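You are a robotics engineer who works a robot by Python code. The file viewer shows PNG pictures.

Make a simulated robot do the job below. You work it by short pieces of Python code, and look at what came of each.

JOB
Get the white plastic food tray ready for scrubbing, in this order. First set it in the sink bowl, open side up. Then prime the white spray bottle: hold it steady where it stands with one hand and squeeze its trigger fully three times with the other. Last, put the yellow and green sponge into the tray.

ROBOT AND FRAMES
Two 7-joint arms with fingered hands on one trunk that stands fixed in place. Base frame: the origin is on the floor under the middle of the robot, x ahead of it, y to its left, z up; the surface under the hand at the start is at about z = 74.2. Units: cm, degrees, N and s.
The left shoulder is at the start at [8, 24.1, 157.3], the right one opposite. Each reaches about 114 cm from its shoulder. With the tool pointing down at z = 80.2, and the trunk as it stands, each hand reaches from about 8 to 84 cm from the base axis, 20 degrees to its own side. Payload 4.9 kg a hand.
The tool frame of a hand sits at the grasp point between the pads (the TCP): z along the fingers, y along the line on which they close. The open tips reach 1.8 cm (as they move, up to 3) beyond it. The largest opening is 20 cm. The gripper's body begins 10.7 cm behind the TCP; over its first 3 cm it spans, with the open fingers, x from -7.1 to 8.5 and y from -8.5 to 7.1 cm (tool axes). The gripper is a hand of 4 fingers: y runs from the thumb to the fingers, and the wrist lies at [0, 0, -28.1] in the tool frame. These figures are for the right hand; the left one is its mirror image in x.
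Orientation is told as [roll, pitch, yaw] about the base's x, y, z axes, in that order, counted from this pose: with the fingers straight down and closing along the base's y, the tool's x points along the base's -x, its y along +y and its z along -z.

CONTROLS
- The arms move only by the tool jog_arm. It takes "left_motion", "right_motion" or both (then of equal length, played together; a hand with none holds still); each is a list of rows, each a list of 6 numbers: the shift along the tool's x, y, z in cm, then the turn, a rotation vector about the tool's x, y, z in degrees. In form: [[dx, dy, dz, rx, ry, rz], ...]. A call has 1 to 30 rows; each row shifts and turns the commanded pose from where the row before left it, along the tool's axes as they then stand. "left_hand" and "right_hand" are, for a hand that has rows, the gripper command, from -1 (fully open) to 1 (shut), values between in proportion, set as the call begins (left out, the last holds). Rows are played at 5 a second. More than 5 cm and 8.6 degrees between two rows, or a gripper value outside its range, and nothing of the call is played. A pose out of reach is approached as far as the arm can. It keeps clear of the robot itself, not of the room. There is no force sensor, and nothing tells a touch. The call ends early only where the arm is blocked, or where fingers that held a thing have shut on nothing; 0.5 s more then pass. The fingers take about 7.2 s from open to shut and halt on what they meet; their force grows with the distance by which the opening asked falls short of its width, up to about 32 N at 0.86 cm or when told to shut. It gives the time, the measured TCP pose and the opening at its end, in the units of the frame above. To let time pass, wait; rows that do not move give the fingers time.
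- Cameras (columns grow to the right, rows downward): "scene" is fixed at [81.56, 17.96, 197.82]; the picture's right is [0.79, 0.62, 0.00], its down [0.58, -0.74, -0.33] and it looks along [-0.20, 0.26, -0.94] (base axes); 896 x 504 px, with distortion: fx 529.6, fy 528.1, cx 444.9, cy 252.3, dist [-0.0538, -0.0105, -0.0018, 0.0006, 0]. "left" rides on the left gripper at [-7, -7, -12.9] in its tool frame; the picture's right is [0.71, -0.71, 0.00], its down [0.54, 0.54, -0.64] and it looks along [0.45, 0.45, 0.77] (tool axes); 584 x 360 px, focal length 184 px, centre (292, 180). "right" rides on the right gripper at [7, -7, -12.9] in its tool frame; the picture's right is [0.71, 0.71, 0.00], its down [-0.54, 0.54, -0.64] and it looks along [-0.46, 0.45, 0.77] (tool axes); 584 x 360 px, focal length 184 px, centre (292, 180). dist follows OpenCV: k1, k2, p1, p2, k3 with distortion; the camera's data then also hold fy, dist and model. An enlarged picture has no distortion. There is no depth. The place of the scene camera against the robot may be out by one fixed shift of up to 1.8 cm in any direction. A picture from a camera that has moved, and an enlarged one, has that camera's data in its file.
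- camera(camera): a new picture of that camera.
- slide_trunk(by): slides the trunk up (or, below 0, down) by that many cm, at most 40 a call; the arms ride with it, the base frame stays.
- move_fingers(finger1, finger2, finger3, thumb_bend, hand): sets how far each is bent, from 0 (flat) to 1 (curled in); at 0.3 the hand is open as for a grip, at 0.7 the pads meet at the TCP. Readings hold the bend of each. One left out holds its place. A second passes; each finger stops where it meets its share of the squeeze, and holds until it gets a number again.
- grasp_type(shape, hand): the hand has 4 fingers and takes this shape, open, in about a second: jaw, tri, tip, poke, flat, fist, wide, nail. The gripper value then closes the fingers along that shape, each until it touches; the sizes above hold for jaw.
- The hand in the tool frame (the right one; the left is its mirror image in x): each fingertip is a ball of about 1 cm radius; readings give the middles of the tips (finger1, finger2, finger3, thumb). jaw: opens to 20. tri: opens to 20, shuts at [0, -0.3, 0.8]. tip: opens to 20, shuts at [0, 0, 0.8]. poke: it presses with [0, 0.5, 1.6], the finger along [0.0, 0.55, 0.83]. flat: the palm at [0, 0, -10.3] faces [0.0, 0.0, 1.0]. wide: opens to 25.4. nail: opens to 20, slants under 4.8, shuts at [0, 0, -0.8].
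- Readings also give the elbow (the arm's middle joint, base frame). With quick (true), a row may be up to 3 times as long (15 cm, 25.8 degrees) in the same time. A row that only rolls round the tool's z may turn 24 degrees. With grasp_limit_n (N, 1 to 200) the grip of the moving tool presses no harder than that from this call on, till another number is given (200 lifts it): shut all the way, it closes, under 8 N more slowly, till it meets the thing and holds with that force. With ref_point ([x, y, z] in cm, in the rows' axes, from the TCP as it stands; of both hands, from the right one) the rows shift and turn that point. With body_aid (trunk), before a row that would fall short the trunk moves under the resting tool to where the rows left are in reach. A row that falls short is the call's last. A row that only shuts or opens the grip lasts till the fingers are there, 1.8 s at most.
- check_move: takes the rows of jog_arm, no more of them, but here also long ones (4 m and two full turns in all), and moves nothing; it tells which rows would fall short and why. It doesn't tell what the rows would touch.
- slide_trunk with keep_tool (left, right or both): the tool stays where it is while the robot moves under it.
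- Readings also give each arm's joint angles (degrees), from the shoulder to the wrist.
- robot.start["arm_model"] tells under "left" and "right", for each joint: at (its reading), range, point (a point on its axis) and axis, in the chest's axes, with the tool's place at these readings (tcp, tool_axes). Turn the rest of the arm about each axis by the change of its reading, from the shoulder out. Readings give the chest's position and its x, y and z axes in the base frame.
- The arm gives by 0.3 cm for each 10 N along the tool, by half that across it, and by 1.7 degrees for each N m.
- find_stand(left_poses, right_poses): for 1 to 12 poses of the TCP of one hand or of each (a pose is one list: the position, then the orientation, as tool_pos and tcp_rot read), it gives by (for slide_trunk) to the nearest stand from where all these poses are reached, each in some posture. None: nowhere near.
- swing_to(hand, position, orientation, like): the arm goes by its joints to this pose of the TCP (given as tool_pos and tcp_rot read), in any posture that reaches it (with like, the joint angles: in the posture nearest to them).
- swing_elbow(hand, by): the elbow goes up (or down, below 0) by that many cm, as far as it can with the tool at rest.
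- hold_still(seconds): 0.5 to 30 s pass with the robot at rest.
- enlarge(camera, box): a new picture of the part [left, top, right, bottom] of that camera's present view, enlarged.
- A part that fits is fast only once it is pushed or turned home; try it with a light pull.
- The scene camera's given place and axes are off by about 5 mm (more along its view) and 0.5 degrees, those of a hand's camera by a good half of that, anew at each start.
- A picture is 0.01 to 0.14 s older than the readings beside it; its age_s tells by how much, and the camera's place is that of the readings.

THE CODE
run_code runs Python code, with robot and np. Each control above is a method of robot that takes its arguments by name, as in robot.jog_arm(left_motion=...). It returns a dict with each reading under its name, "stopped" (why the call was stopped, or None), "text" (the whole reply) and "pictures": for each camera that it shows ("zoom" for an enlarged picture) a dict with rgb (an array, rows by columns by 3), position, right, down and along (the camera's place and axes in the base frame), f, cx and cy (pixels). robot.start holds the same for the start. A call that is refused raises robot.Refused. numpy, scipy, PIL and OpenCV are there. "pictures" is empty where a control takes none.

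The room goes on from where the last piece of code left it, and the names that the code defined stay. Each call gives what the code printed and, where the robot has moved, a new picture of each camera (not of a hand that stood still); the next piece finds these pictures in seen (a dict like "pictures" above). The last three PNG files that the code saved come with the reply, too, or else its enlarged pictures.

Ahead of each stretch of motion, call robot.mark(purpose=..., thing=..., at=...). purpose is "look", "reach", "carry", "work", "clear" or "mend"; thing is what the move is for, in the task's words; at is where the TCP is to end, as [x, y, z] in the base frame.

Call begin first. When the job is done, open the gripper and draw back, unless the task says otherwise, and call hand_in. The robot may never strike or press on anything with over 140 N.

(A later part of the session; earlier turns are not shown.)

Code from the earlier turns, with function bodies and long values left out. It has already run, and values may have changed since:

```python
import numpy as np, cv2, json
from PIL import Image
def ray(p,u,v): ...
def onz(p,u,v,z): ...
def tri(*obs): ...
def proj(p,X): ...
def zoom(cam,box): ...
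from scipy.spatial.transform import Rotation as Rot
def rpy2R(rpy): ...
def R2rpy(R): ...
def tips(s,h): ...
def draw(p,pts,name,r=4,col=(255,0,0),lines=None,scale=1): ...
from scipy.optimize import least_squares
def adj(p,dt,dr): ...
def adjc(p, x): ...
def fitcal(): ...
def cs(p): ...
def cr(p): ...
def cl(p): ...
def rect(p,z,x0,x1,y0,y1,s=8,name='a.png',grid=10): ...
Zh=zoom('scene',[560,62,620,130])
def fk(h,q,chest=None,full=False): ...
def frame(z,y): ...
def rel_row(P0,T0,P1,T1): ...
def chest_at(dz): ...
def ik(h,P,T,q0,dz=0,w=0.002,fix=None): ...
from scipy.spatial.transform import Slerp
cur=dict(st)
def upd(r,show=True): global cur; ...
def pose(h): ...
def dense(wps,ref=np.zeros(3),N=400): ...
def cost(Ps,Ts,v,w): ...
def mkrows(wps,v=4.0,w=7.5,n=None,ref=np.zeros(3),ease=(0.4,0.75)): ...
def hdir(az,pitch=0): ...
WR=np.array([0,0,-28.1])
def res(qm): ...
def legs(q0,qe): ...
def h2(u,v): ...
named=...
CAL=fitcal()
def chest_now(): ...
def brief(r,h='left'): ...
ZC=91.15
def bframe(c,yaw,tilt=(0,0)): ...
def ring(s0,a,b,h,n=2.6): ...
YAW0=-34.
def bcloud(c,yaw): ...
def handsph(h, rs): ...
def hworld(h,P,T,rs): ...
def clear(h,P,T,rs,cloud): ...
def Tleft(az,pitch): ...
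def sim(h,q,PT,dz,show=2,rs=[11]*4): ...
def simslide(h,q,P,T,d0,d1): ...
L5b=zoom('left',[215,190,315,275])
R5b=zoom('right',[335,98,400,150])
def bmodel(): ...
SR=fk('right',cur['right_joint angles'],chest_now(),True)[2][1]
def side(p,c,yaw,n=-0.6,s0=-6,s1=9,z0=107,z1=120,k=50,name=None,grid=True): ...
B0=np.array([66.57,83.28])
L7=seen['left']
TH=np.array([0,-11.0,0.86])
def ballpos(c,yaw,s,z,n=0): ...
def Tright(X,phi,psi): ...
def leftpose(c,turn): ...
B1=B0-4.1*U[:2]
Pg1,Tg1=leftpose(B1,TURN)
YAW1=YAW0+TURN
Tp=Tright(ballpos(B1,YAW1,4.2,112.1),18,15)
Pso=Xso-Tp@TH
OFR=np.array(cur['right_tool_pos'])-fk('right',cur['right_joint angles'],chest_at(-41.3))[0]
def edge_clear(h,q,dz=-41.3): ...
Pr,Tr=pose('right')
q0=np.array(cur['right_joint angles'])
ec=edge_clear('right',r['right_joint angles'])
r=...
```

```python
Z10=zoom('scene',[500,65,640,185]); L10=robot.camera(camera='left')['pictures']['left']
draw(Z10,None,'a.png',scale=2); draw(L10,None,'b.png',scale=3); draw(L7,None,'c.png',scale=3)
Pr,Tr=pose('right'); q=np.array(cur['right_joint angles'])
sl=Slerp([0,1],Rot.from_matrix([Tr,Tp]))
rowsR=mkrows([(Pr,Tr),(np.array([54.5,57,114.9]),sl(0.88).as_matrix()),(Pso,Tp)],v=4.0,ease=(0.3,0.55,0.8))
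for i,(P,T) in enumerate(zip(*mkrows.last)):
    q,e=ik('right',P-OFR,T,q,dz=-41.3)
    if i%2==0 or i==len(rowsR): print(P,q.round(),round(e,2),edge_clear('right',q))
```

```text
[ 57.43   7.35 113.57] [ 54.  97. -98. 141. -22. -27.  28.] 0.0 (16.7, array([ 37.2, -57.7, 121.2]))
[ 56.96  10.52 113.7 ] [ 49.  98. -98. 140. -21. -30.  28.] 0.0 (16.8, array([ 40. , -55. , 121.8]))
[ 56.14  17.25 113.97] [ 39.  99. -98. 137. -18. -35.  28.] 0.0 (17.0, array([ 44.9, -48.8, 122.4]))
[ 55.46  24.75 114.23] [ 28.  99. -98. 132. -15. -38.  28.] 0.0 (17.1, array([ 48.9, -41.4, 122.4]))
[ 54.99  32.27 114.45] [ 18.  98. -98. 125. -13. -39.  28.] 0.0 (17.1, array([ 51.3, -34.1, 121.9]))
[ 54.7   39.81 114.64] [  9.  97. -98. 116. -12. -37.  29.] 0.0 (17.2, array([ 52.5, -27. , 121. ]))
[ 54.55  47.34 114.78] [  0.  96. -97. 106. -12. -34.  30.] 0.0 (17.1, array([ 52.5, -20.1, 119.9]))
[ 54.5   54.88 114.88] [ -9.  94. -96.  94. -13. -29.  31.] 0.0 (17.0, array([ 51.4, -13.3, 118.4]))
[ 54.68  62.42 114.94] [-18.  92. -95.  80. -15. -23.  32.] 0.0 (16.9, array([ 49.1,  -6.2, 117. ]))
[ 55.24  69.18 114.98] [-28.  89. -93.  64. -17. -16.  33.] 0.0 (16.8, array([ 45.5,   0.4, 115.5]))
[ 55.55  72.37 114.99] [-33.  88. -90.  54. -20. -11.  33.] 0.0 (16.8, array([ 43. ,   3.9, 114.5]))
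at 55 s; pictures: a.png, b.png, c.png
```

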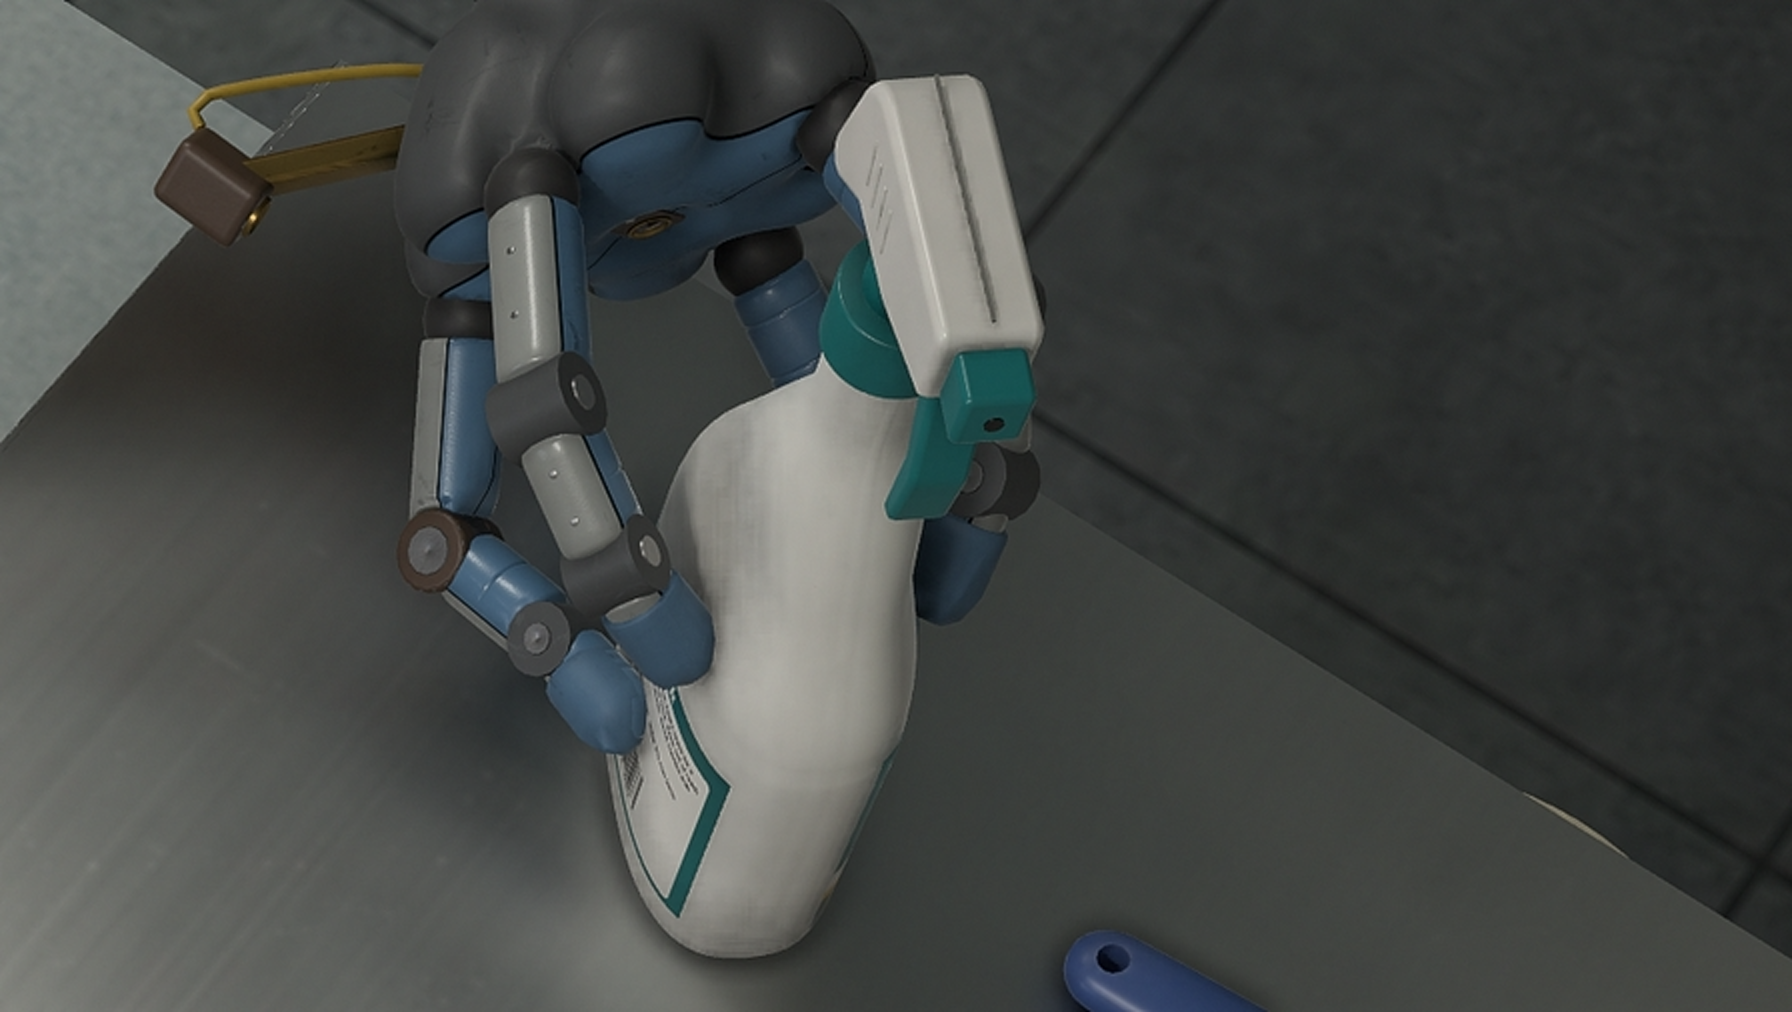

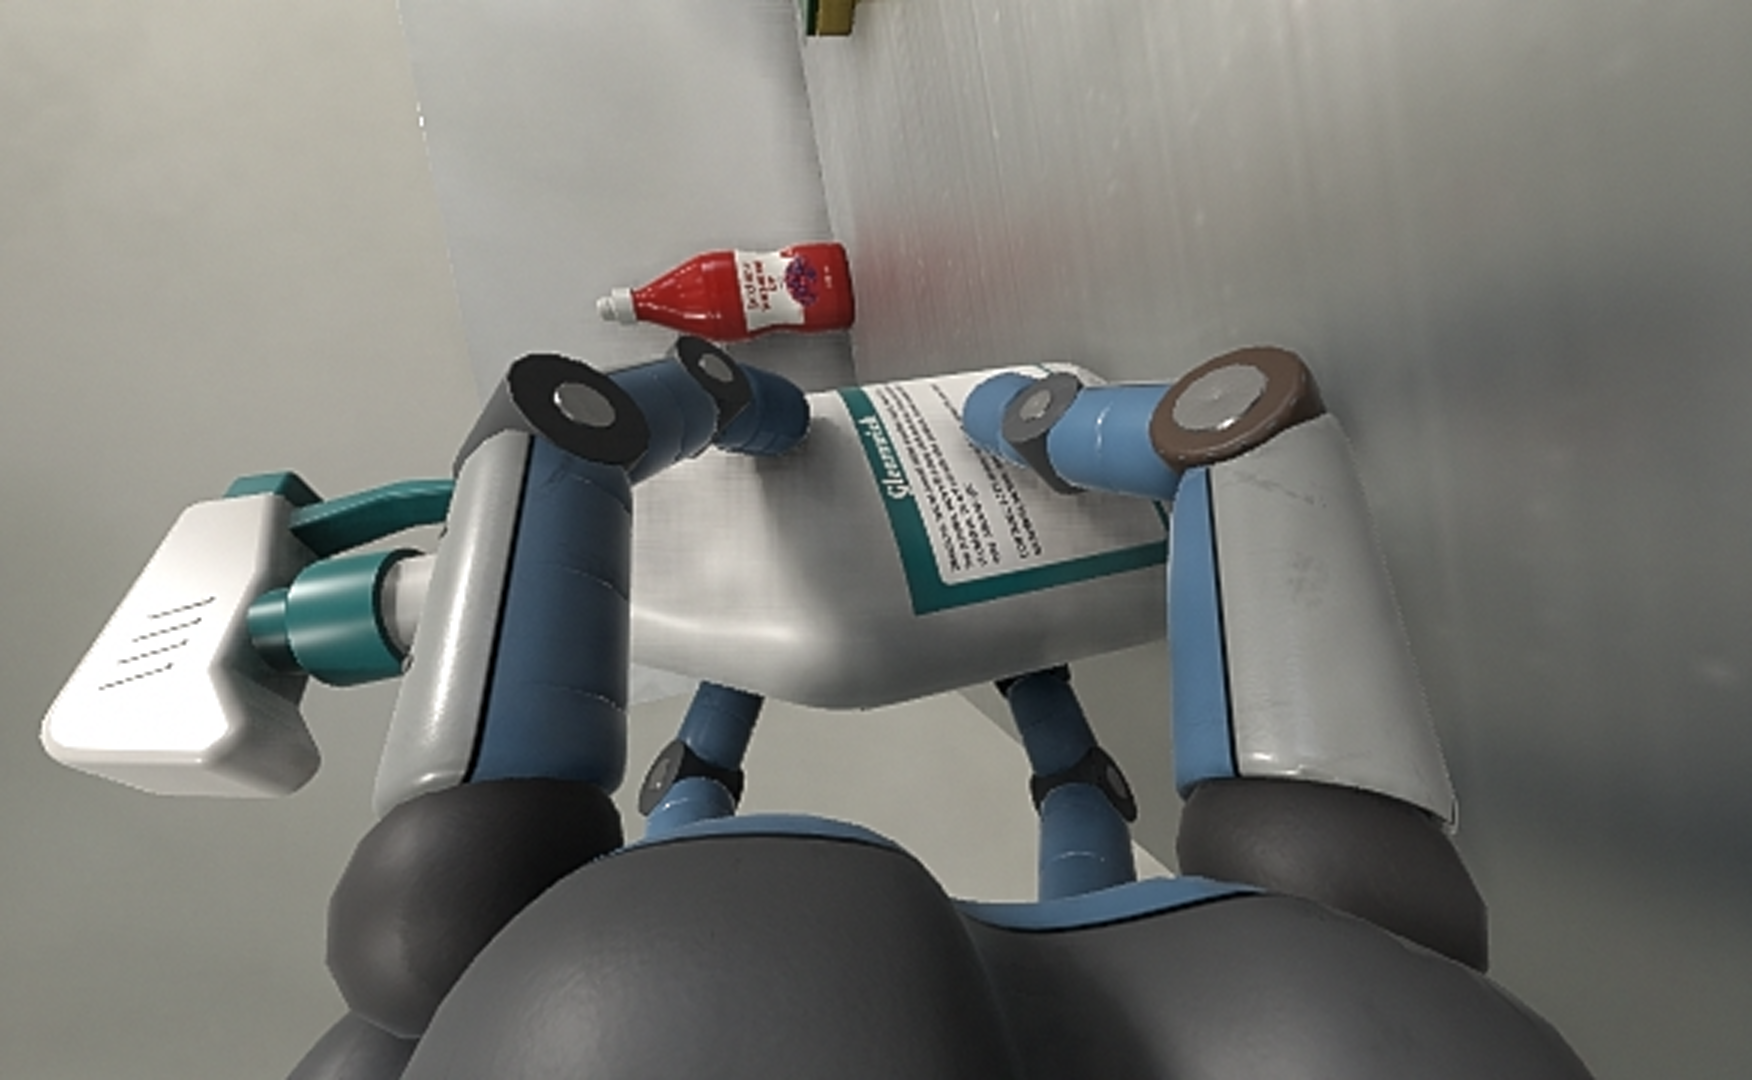

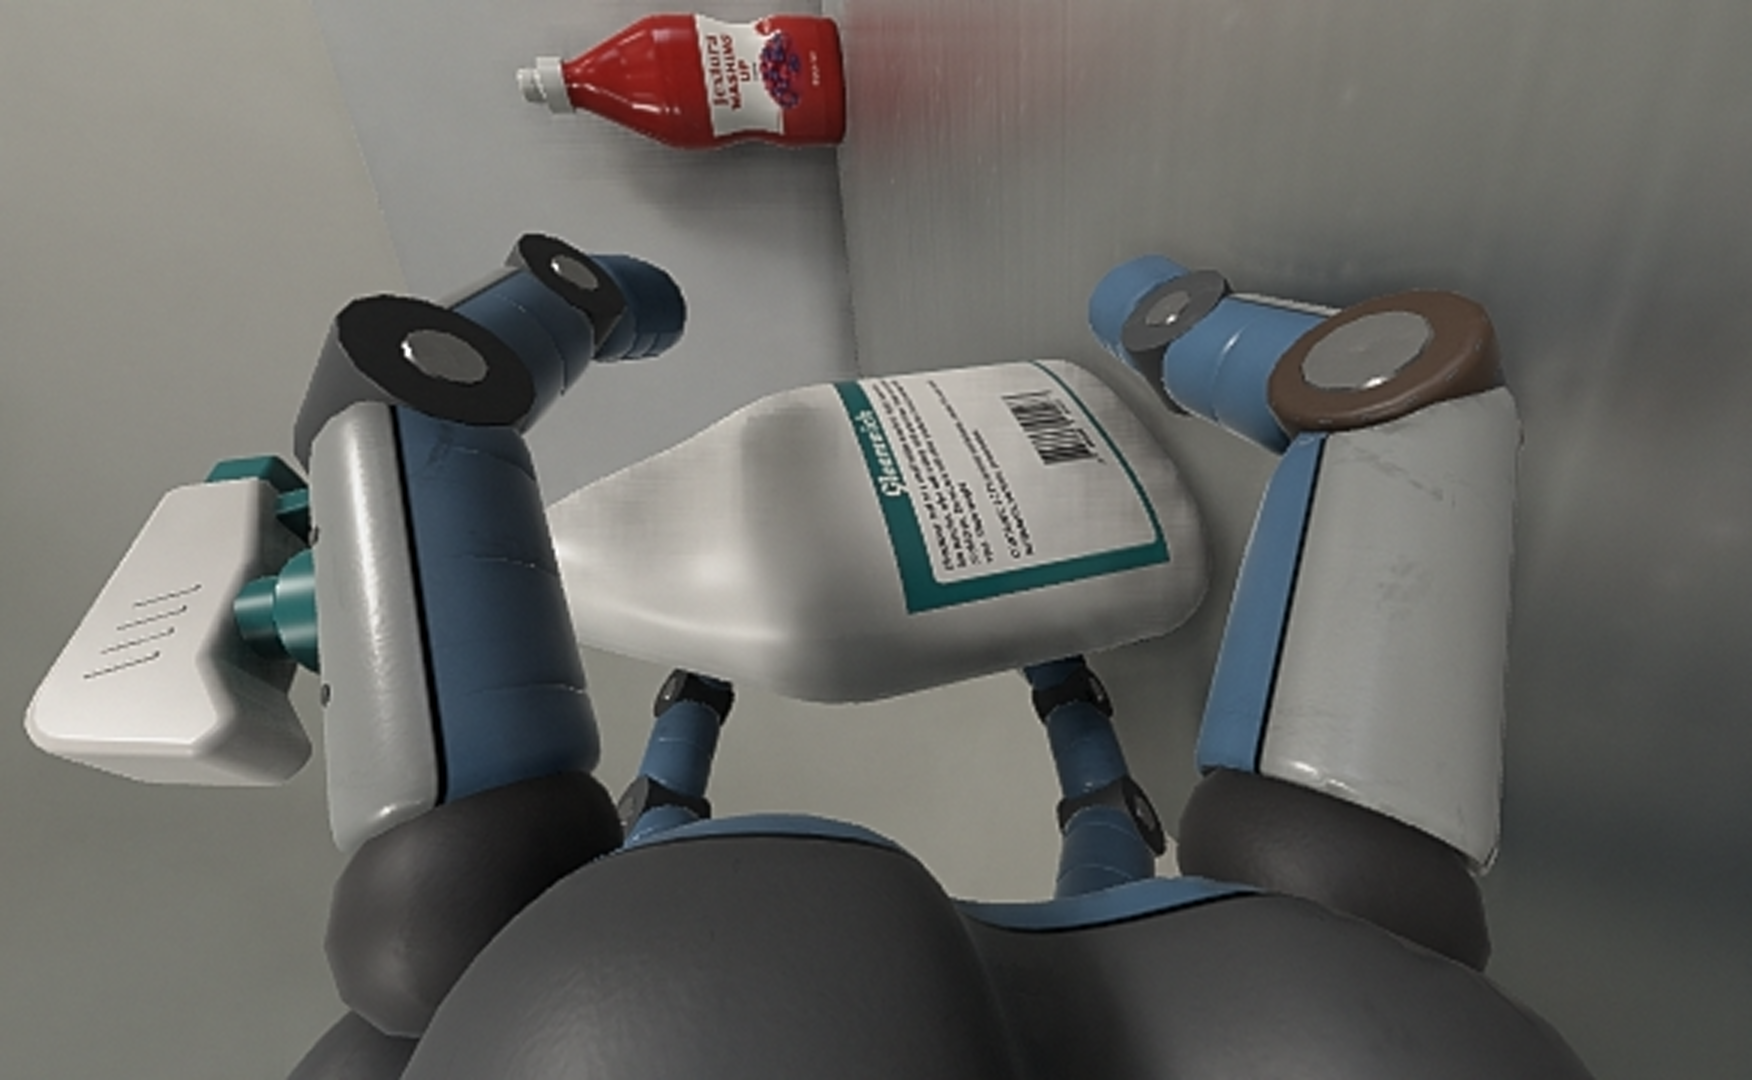

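```python
def h3(u,v): return ((u+.5)/3-.5,(v+.5)/3-.5)
Bc,BR=bframe(B0,YAW0)
FEAT={k:(tri(*[(adjc(p,CAL[c]),*uv) for c,p,uv in obs])[0]-Bc)@BR for k,obs in named.items() if k not in('brush','traymark')}
X,e=tri((cl(L7),*h3(908,614)),(cl(L5b),*h2(709,504)),(cr(R5b),*h2(733,400))); print(X,e); FEAT['labtoprear']=(X-Bc)@BR
FEAT['toprear']=(onz(cs(Zh),420,63,118.12)-Bc)@BR
print('check',proj(cl(L7),[Bc+BR@FEAT['groove1'],Bc+BR@FEAT['groove4']]),h3(199,586),h3(84,677))
for k,v in FEAT.items(): print(k,v)
def fitb(obs,x0=None):
    def res(x):
        R=Rot.from_euler('z',x[3],degrees=True).as_matrix()@Rot.from_euler('xy',x[4:6],degrees=True).as_matrix(); r=[]
        for k,p,uv in obs:
            o,d=ray(p,*uv); r+=list(np.cross(x[:3]+R@FEAT[k]-o,d)/0.05)
        return np.array(r+[(x[2]-ZC)/0.3,x[4]/3,x[5]/3])
    s=least_squares(res,np.r_[B1,ZC,-55,0,0]); x=s.x
    print('bottle',x,'shift',round(np.linalg.norm(x[:2]-B0),2),'turn',round(x[3]-YAW0,1),'cost',round(s.cost,1))
    return x[:3],Rot.from_euler('z',x[3],degrees=True).as_matrix()@Rot.from_euler('xy',x[4:6],degrees=True).as_matrix()
z=cs(Z10);l=cl(L10)
bc,bR=fitb([('nozzle',z,h2(993,424)),('topline',z,h2(994,322)),('toprear',z,h2(938,74)),('labtop',z,h2(730,788)),('labbot',z,h2(678,917)),('groove1',l,h3(214,598)),('groove4',l,h3(99,689)),('labtoprear',l,h3(917,615))])
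for s in(5.65,3.9,2.9): X=bc+bR@[s,0,20.95]; print(X,np.linalg.norm(X-SR))
```

```text
[61.71 84.36 99.55] [0.03, 0.04, 0.03]
check [[ 62.45 192.63]
 [ 25.35 223.31]] (66.0, 195.0) (27.666666666666668, 225.33333333333334)
labtop [ 4.59 -1.99  8.66]
labbot [ 4.61 -2.02  1.71]
k [ 1.72 -2.91  8.13]
nozzle [ 5.76  0.1  25.73]
topline [ 4.09  0.06 26.97]
groove1 [ 0.47 -1.23 24.47]
groove4 [-1.66 -1.22 25.54]
trigtipnear [ 4.33 -0.55 19.99]
trigtipfar [ 4.34  0.6  20.04]
trigkneefar [ 4.56  0.69 21.92]
labtoprear [-4.63 -1.82  8.4 ]
toprear [-2.26 -0.23 26.97]
bottle [ 65.07  81.03  91.07 -49.88  -0.09  -0.49] shift 2.7 turn -15.9 cost 25.3
[ 68.63  76.87 112.07] 117.9849651602812
[ 67.5   78.21 112.05] 118.5581104925824
[ 66.85  78.97 112.04] 118.89594681532856
at 55 s; pictures: none, as the robot has not moved
```

```python
P0,T0=pose('left')
rowsL=mkrows([(P0,T0),(Pg1,Tg1)],n=6,ref=[0,0,0.85]); rowsL=rowsL+[[0.]*6]*(len(rowsR)-6)
c=robot.check_move(right_motion=rowsR,left_motion=rowsL)['text'];print(c)
if c.startswith('every'):
    robot.mark(purpose='reach',thing="white spray bottle's trigger",at=[float(x) for x in ballpos(B1,YAW1,6,112.2)-Tp@TH])
    r=upd(robot.jog_arm(right_motion=rowsR,left_motion=rowsL))
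```

```text
every row is in reach
left fingertips at the last pose, as now bent (base frame): [[62.8, 76.9, 102.0], [67.6, 81.6, 102.2], [66.6, 83.1, 95.6], [61.7, 78.0, 96.1]]
right fingertips at the last pose, as now bent (base frame): [[55.0, 73.3, 112.8], [53.2, 73.6, 115.9], [56.2, 72.8, 117.6], [66.0, 70.8, 112.3]]
time: 60.5
left_tool_pos: [63.92, 80.26, 99.18]
left_tcp_rot: [69.6, -42.7, -120.8]
left_opening: 7.71
left_shape: jaw
left_bend: [0.57, 0.55, 0.53, 0.56]
left_fingertips: [[-4.28, 0.07, 0.7], [0.24, 4.89, 0.67], [5.22, 0.27, 0.73], [0.01, -4.3, 0.7]]
left_joint angles: [75.4, 67.8, -36.0, 40.5, 110.4, -99.9, -36.5]
left_elbow: [20.93, 65.0, 102.07]
right_tool_pos: [55.47, 72.27, 115.14]
right_tcp_rot: [99.1, -74.7, -21.9]
right_opening: 9.76
right_shape: fingers
right_bend: [0.64, 0.64, 0.64, 0.32]
right_fingertips: [[2.45, 0.07, 0.71], [-0.01, 2.47, 0.8], [-2.51, -0.01, 0.77], [0.03, -11.01, 0.88]]
right_joint angles: [-32.1, 88.8, -90.3, 56.8, -17.6, -12.7, 31.5]
right_elbow: [43.78, 3.35, 115.03]
left joints allow a turn about the tool's z of: [130.0, -210.0]
right joints allow a turn about the tool's z of: [310.0, -280.0]
trunk travel left (down, up): [-17.9, 66.1]
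chest position: [0.34, 0.64, 116.19]
chest axes: [[1.0, 0.0, -0.0039], [0.0, 1.0, -0.0052], [0.0039, 0.0052, 1.0]]
at 61 s; pictures: scene, right, left
```

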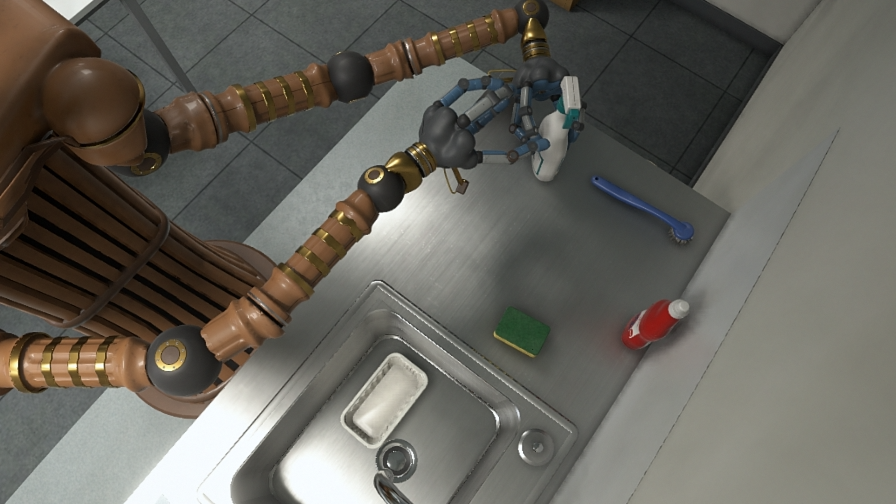

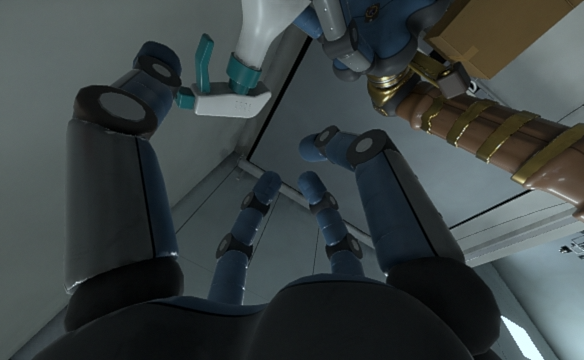

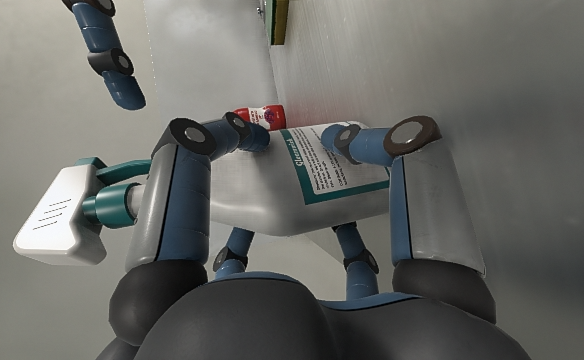

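```python
R11=seen['right'];L11=seen['left']
Z11=zoom('scene',[505,70,625,185]); R11z=zoom('right',[125,20,285,125]); L11z=zoom('left',[20,50,220,240])
th=tips(cur,'right')[3]; print(th)
draw(cs(Z11),[th],'a.png',scale=2,r=3); draw(cr(R11z),[th],'b.png',scale=2,r=3); draw(cl(L11z),[th],'c.png',scale=2,r=3)
print(Z11['f'],R11z['f'],L11z['f'])
```

```text
[ 66.04  70.83 112.28]
2283.8 631.5 349.0
at 61 s; pictures: a.png, b.png, c.png
```

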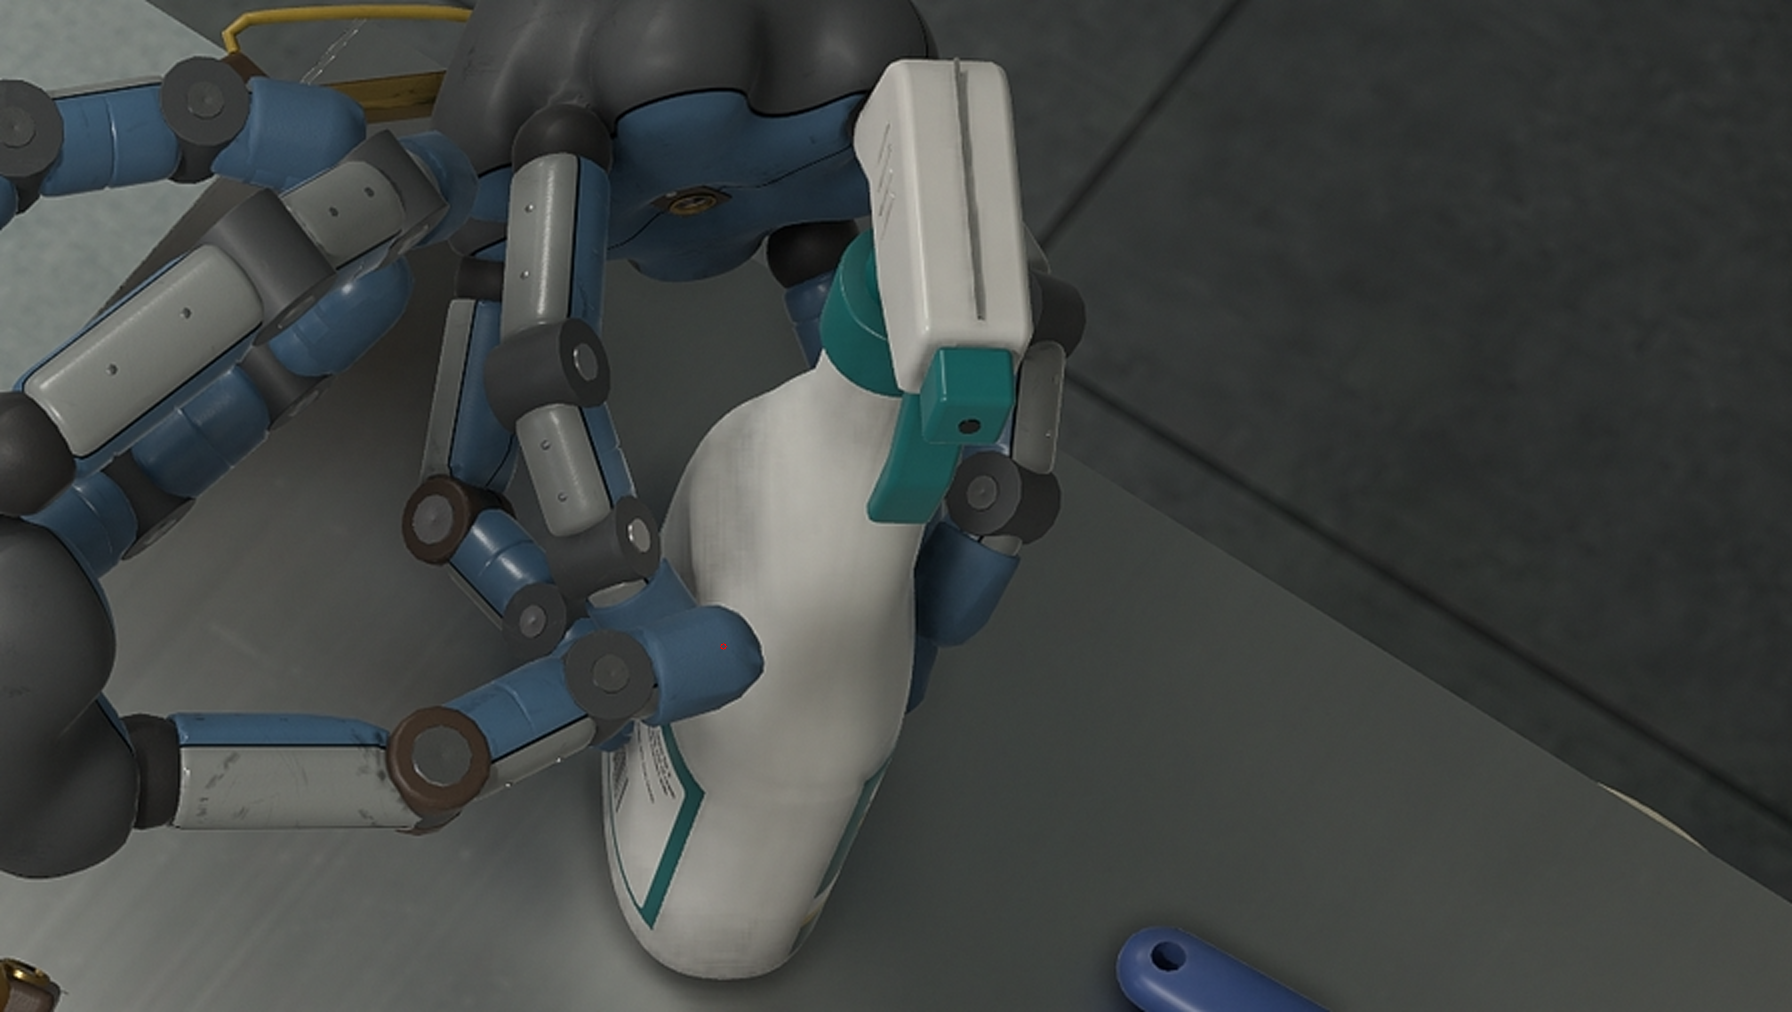

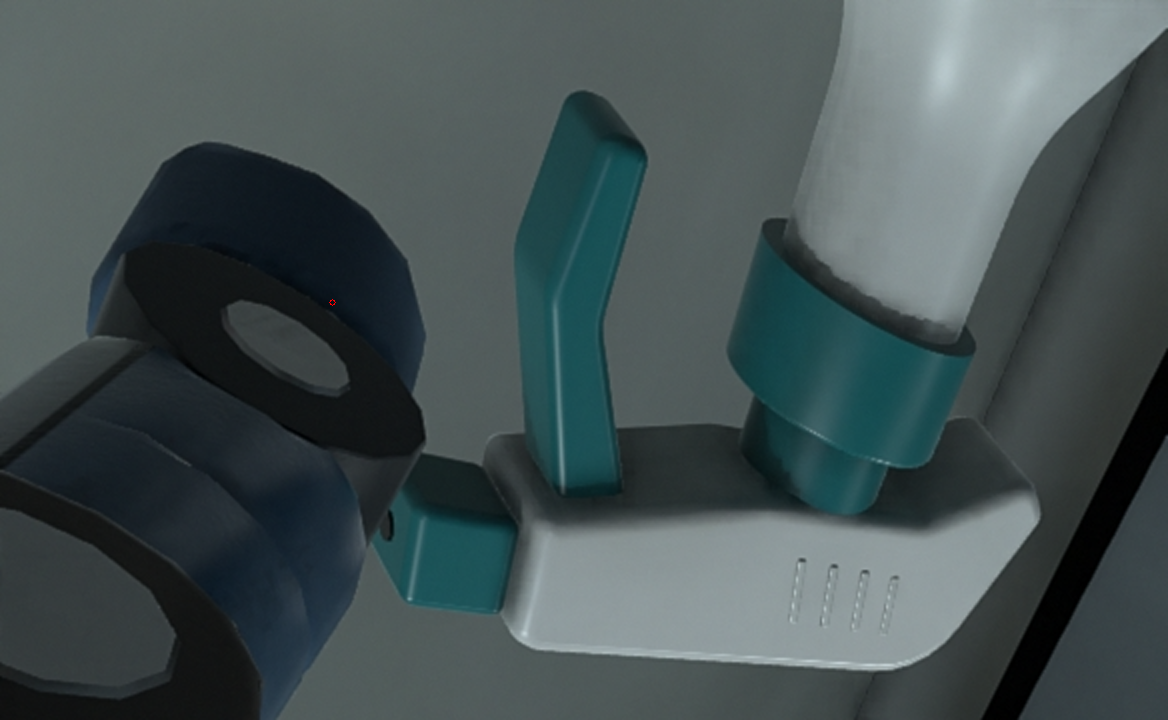

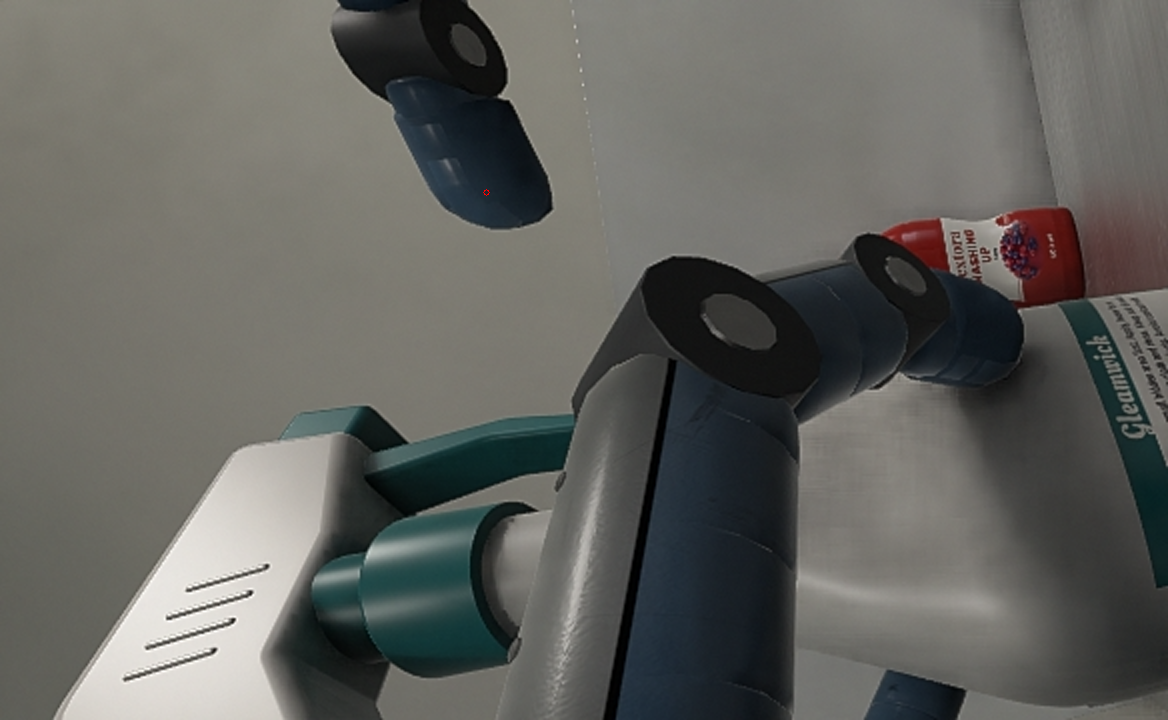

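```python
z=cs(Z11);rr=cr(R11z);l=cl(L11z)
print('nozzle',tri((z,*h2(969,426)),(rr,*h2(386,524))))
print('g1',tri((l,*h2(269,566)),(rr,*h2(802,558))),'g4',tri((l,*h2(124,679)),(rr,*h2(885,634))))
bc,bR=fitb([('nozzle',z,h2(969,426)),('topline',z,h2(981,320)),('labtop',z,h2(705,793)),('labbot',z,h2(651,928)),('groove1',l,h2(269,566)),('groove4',l,h2(124,679)),('nozzle',rr,h2(386,524)),('groove1',rr,h2(802,558)),('groove4',rr,h2(885,634))])
for n,a,b in(('tip near',(875,520),(606,138)),('tip far',(930,521),(572,92)),('knee far',(951,474),(515,250)),('knee near',(893,472),(556,300))):
    X,e=tri((z,*h2(*a)),(rr,*h2(*b))); print(n,X,e,(X-bc)@bR)
yaw=np.degrees(np.arctan2(bR[1,0],bR[0,0]))
side(rr,(bc+bR@[0,0,21])[:2],yaw,n=-0.6,name='a.png')
SR=fk('right',cur['right_joint angles'],chest_now(),True)[2][1]; print(SR, np.array(cur['right_tool_pos'])-fk('right',cur['right_joint angles'],chest_now())[0])
for s in(5.65,3.9,2.9): X=bc+bR@[s,0,20.95]; print(X,np.linalg.norm(X-SR),np.linalg.norm(X-Tp@TH+Tp@WR-SR))
```

```text
nozzle (array([ 68.1 ,  75.17, 116.98]), [0.08, 0.08])
g1 (array([ 64.09,  79.12, 115.72]), [0.06, 0.06]) g4 (array([ 62.85,  80.83, 116.87]), [0.07, 0.07])
bottle [ 64.67  79.76  91.22 -56.99  -0.63  -0.34] shift 4.0 turn -23.0 cost 22.8
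tip near [ 66.76  76.05 111.17] [0.08, 0.08] [ 4.36 -0.49 19.92]
tip far [ 67.7   76.77 111.16] [0.06, 0.06] [ 4.27  0.69 19.92]
knee far [ 67.84  76.58 113.19] [0.14, 0.14] [ 4.52  0.68 21.95]
knee near [ 66.82  75.91 113.16] [0.12, 0.12] [ 4.53 -0.54 21.91]
[  7.62 -23.49 116.33] [ 0.82  0.02 -0.4 ]
[ 67.88  75.25 112.2 ] 115.75022271233087 84.79845309925223
[ 66.93  76.72 112.19] 116.51676964319199 85.58803509370509
[ 66.38  77.56 112.19] 116.96429702942602 86.05195164310412
at 61 s; pictures: a.png
```

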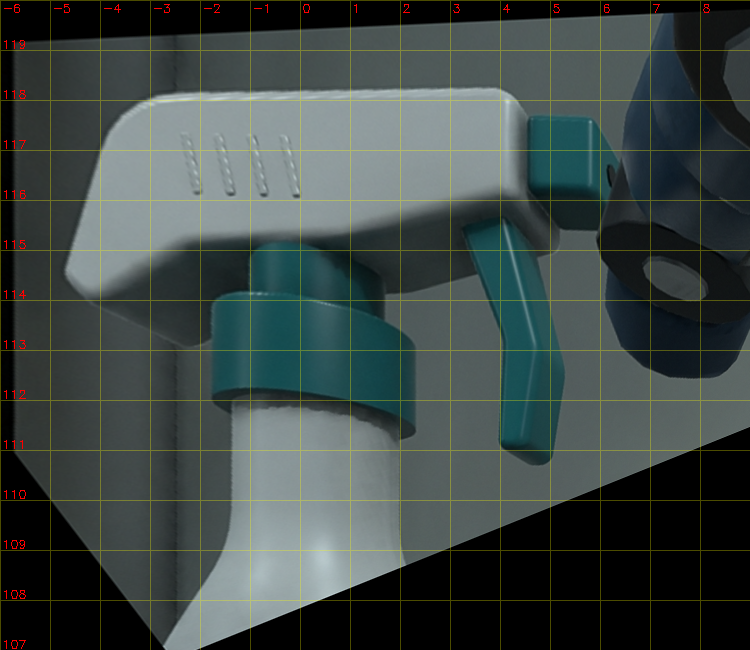

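```python
BC_,BR_=bc.copy(),bR.copy()
def tpose(s,z,n=0.15):
    X=BC_+BR_@[s,n,21]; X[2]=z; return X-Tp@TH,Tp
def look(tag=''):
    global Rz,Lz,Sz
    Rz=cr(zoom('right',[100,10,300,140])); Lz=cl(zoom('left',[5,95,195,275])); Sz=cs(zoom('scene',[505,70,625,185]))
    th=tips(cur,'right')[3]; print('thumb in bottle frame',(th-BC_)@BR_,th,cur['right_fingertips'][3],'left',cur['left_tool_pos'],cur['left_tcp_rot'],cur['right_joint angles'])
    a=side(Rz,(BC_+BR_@[0,0,21])[:2],yaw,n=-0.6); b=side(Lz,(BC_+BR_@[0,0,21])[:2],yaw,n=-0.6)
    Image.fromarray(np.hstack([a,b])).save('a.png'); Image.fromarray(np.hstack([Rz['rgb'],Lz['rgb']])).save('b.png'); draw(Sz,None,'c.png')
    LOG[tag]=(Rz,Lz,Sz,dict(cur))
LOG={}
Lrest=cl(zoom('left',[5,95,195,275]))
Pr,Tr=pose('right')
rowsA=mkrows([(Pr,Tr),tpose(6.9,112.0,-0.5),tpose(6.0,111.95)],v=1.6,ref=TH)
rowsB=mkrows([tpose(6.0,111.95),tpose(4.3,111.75)],v=0.5,ref=TH,ease=(0.7,))
c=robot.check_move(right_motion=rowsA+rowsB+mkrows([tpose(4.3,111.75),tpose(2.8,111.6)],v=0.5))['text'];print(c)
if c.startswith('every'):
    robot.mark(purpose='work',thing="white spray bottle's trigger",at=[float(x) for x in tpose(3.7,111.65)[0]])
    r=upd(robot.jog_arm(right_motion=rowsA+rowsB),False);print(r['stopped']); look('1a')
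```

```text
every row is in reach
right fingertips at the last pose, as now bent (base frame): [[55.4, 80.2, 112.1], [53.6, 80.5, 115.1], [56.6, 79.7, 116.9], [66.4, 77.7, 111.6]]
None
thumb in bottle frame [ 4.57  0.41 20.36] [ 67.63  76.37 111.6 ] [0.06, -11.27, 0.68] left [63.85, 80.39, 99.22] [70.0, -43.1, -121.1] [-47.8, 83.4, -69.8, 28.5, -30.7, 1.8, 24.5]
at 63 s; pictures: scene, right, a.png, b.png, c.png
```

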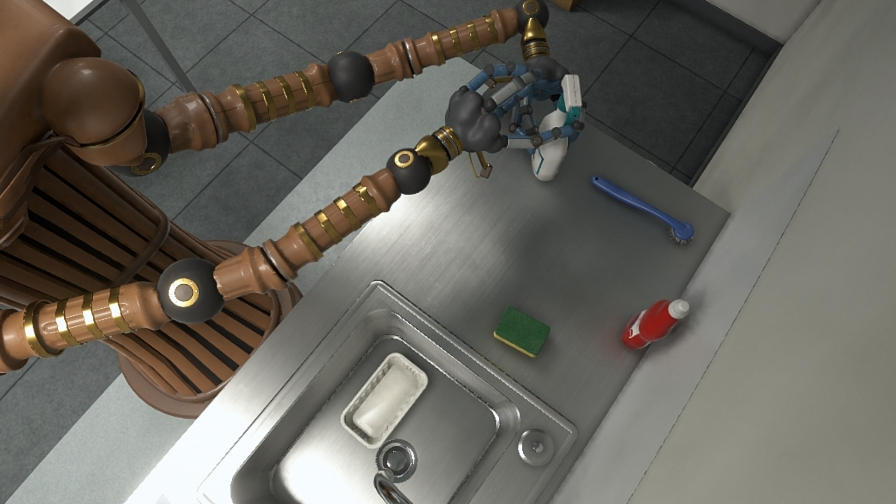

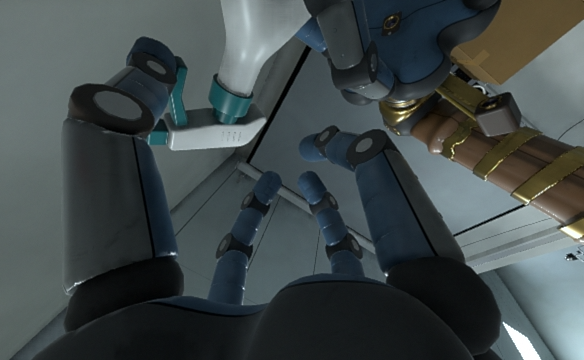

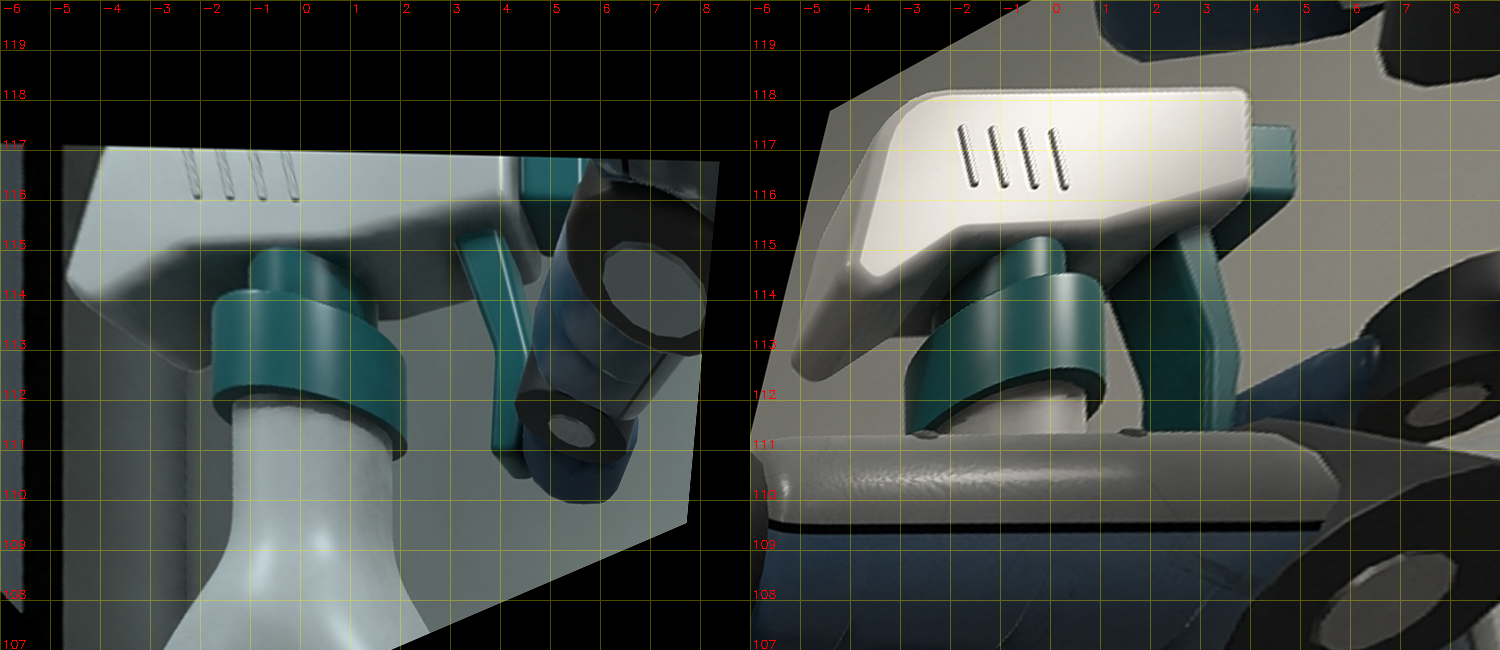

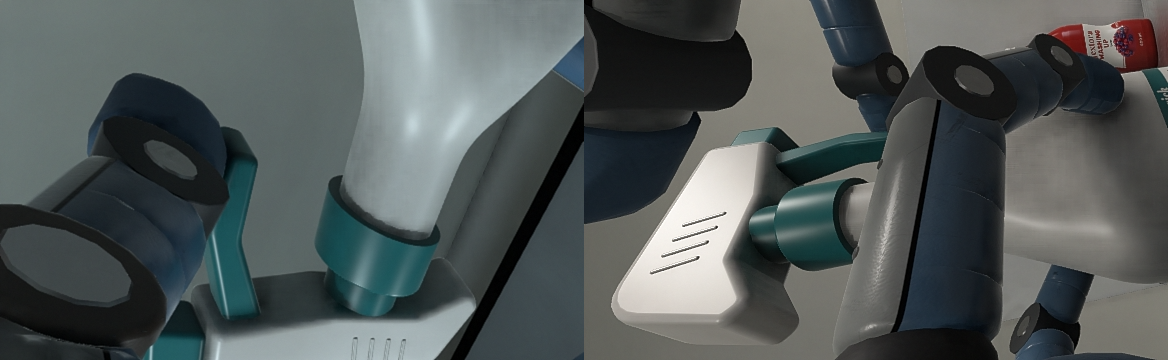

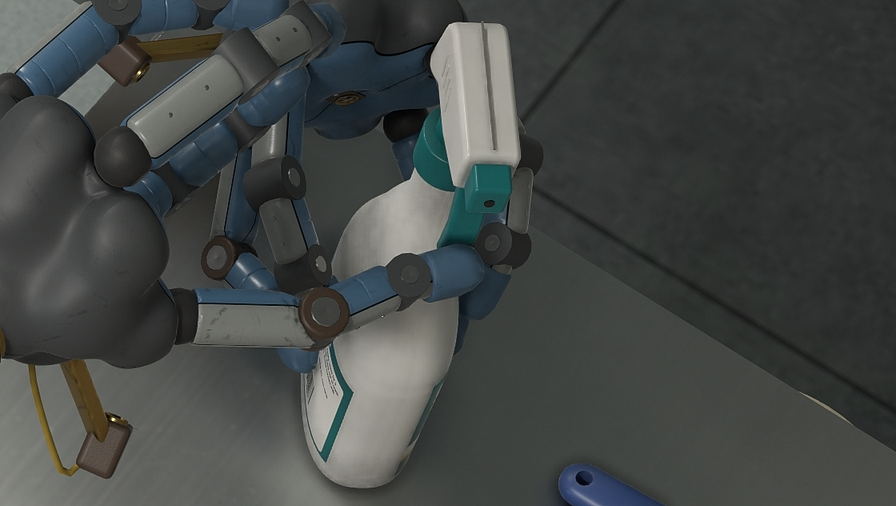

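```python
r=upd(robot.move_fingers(thumb_bend=0.38,hand='right'),False);print(r['stopped'],r['right_bend']); look('1b')
```

```text
None [0.64, 0.64, 0.64, 0.36]
thumb in bottle frame [ 4.31  0.21 20.41] [ 67.33  76.48 111.66] [0.01, -10.72, 0.66] left [63.74, 80.19, 99.19] [70.7, -42.8, -121.7] [-47.7, 83.6, -70.2, 28.3, -30.6, 2.0, 24.8]
at 64 s; pictures: scene, right, a.png, b.png, c.png
```

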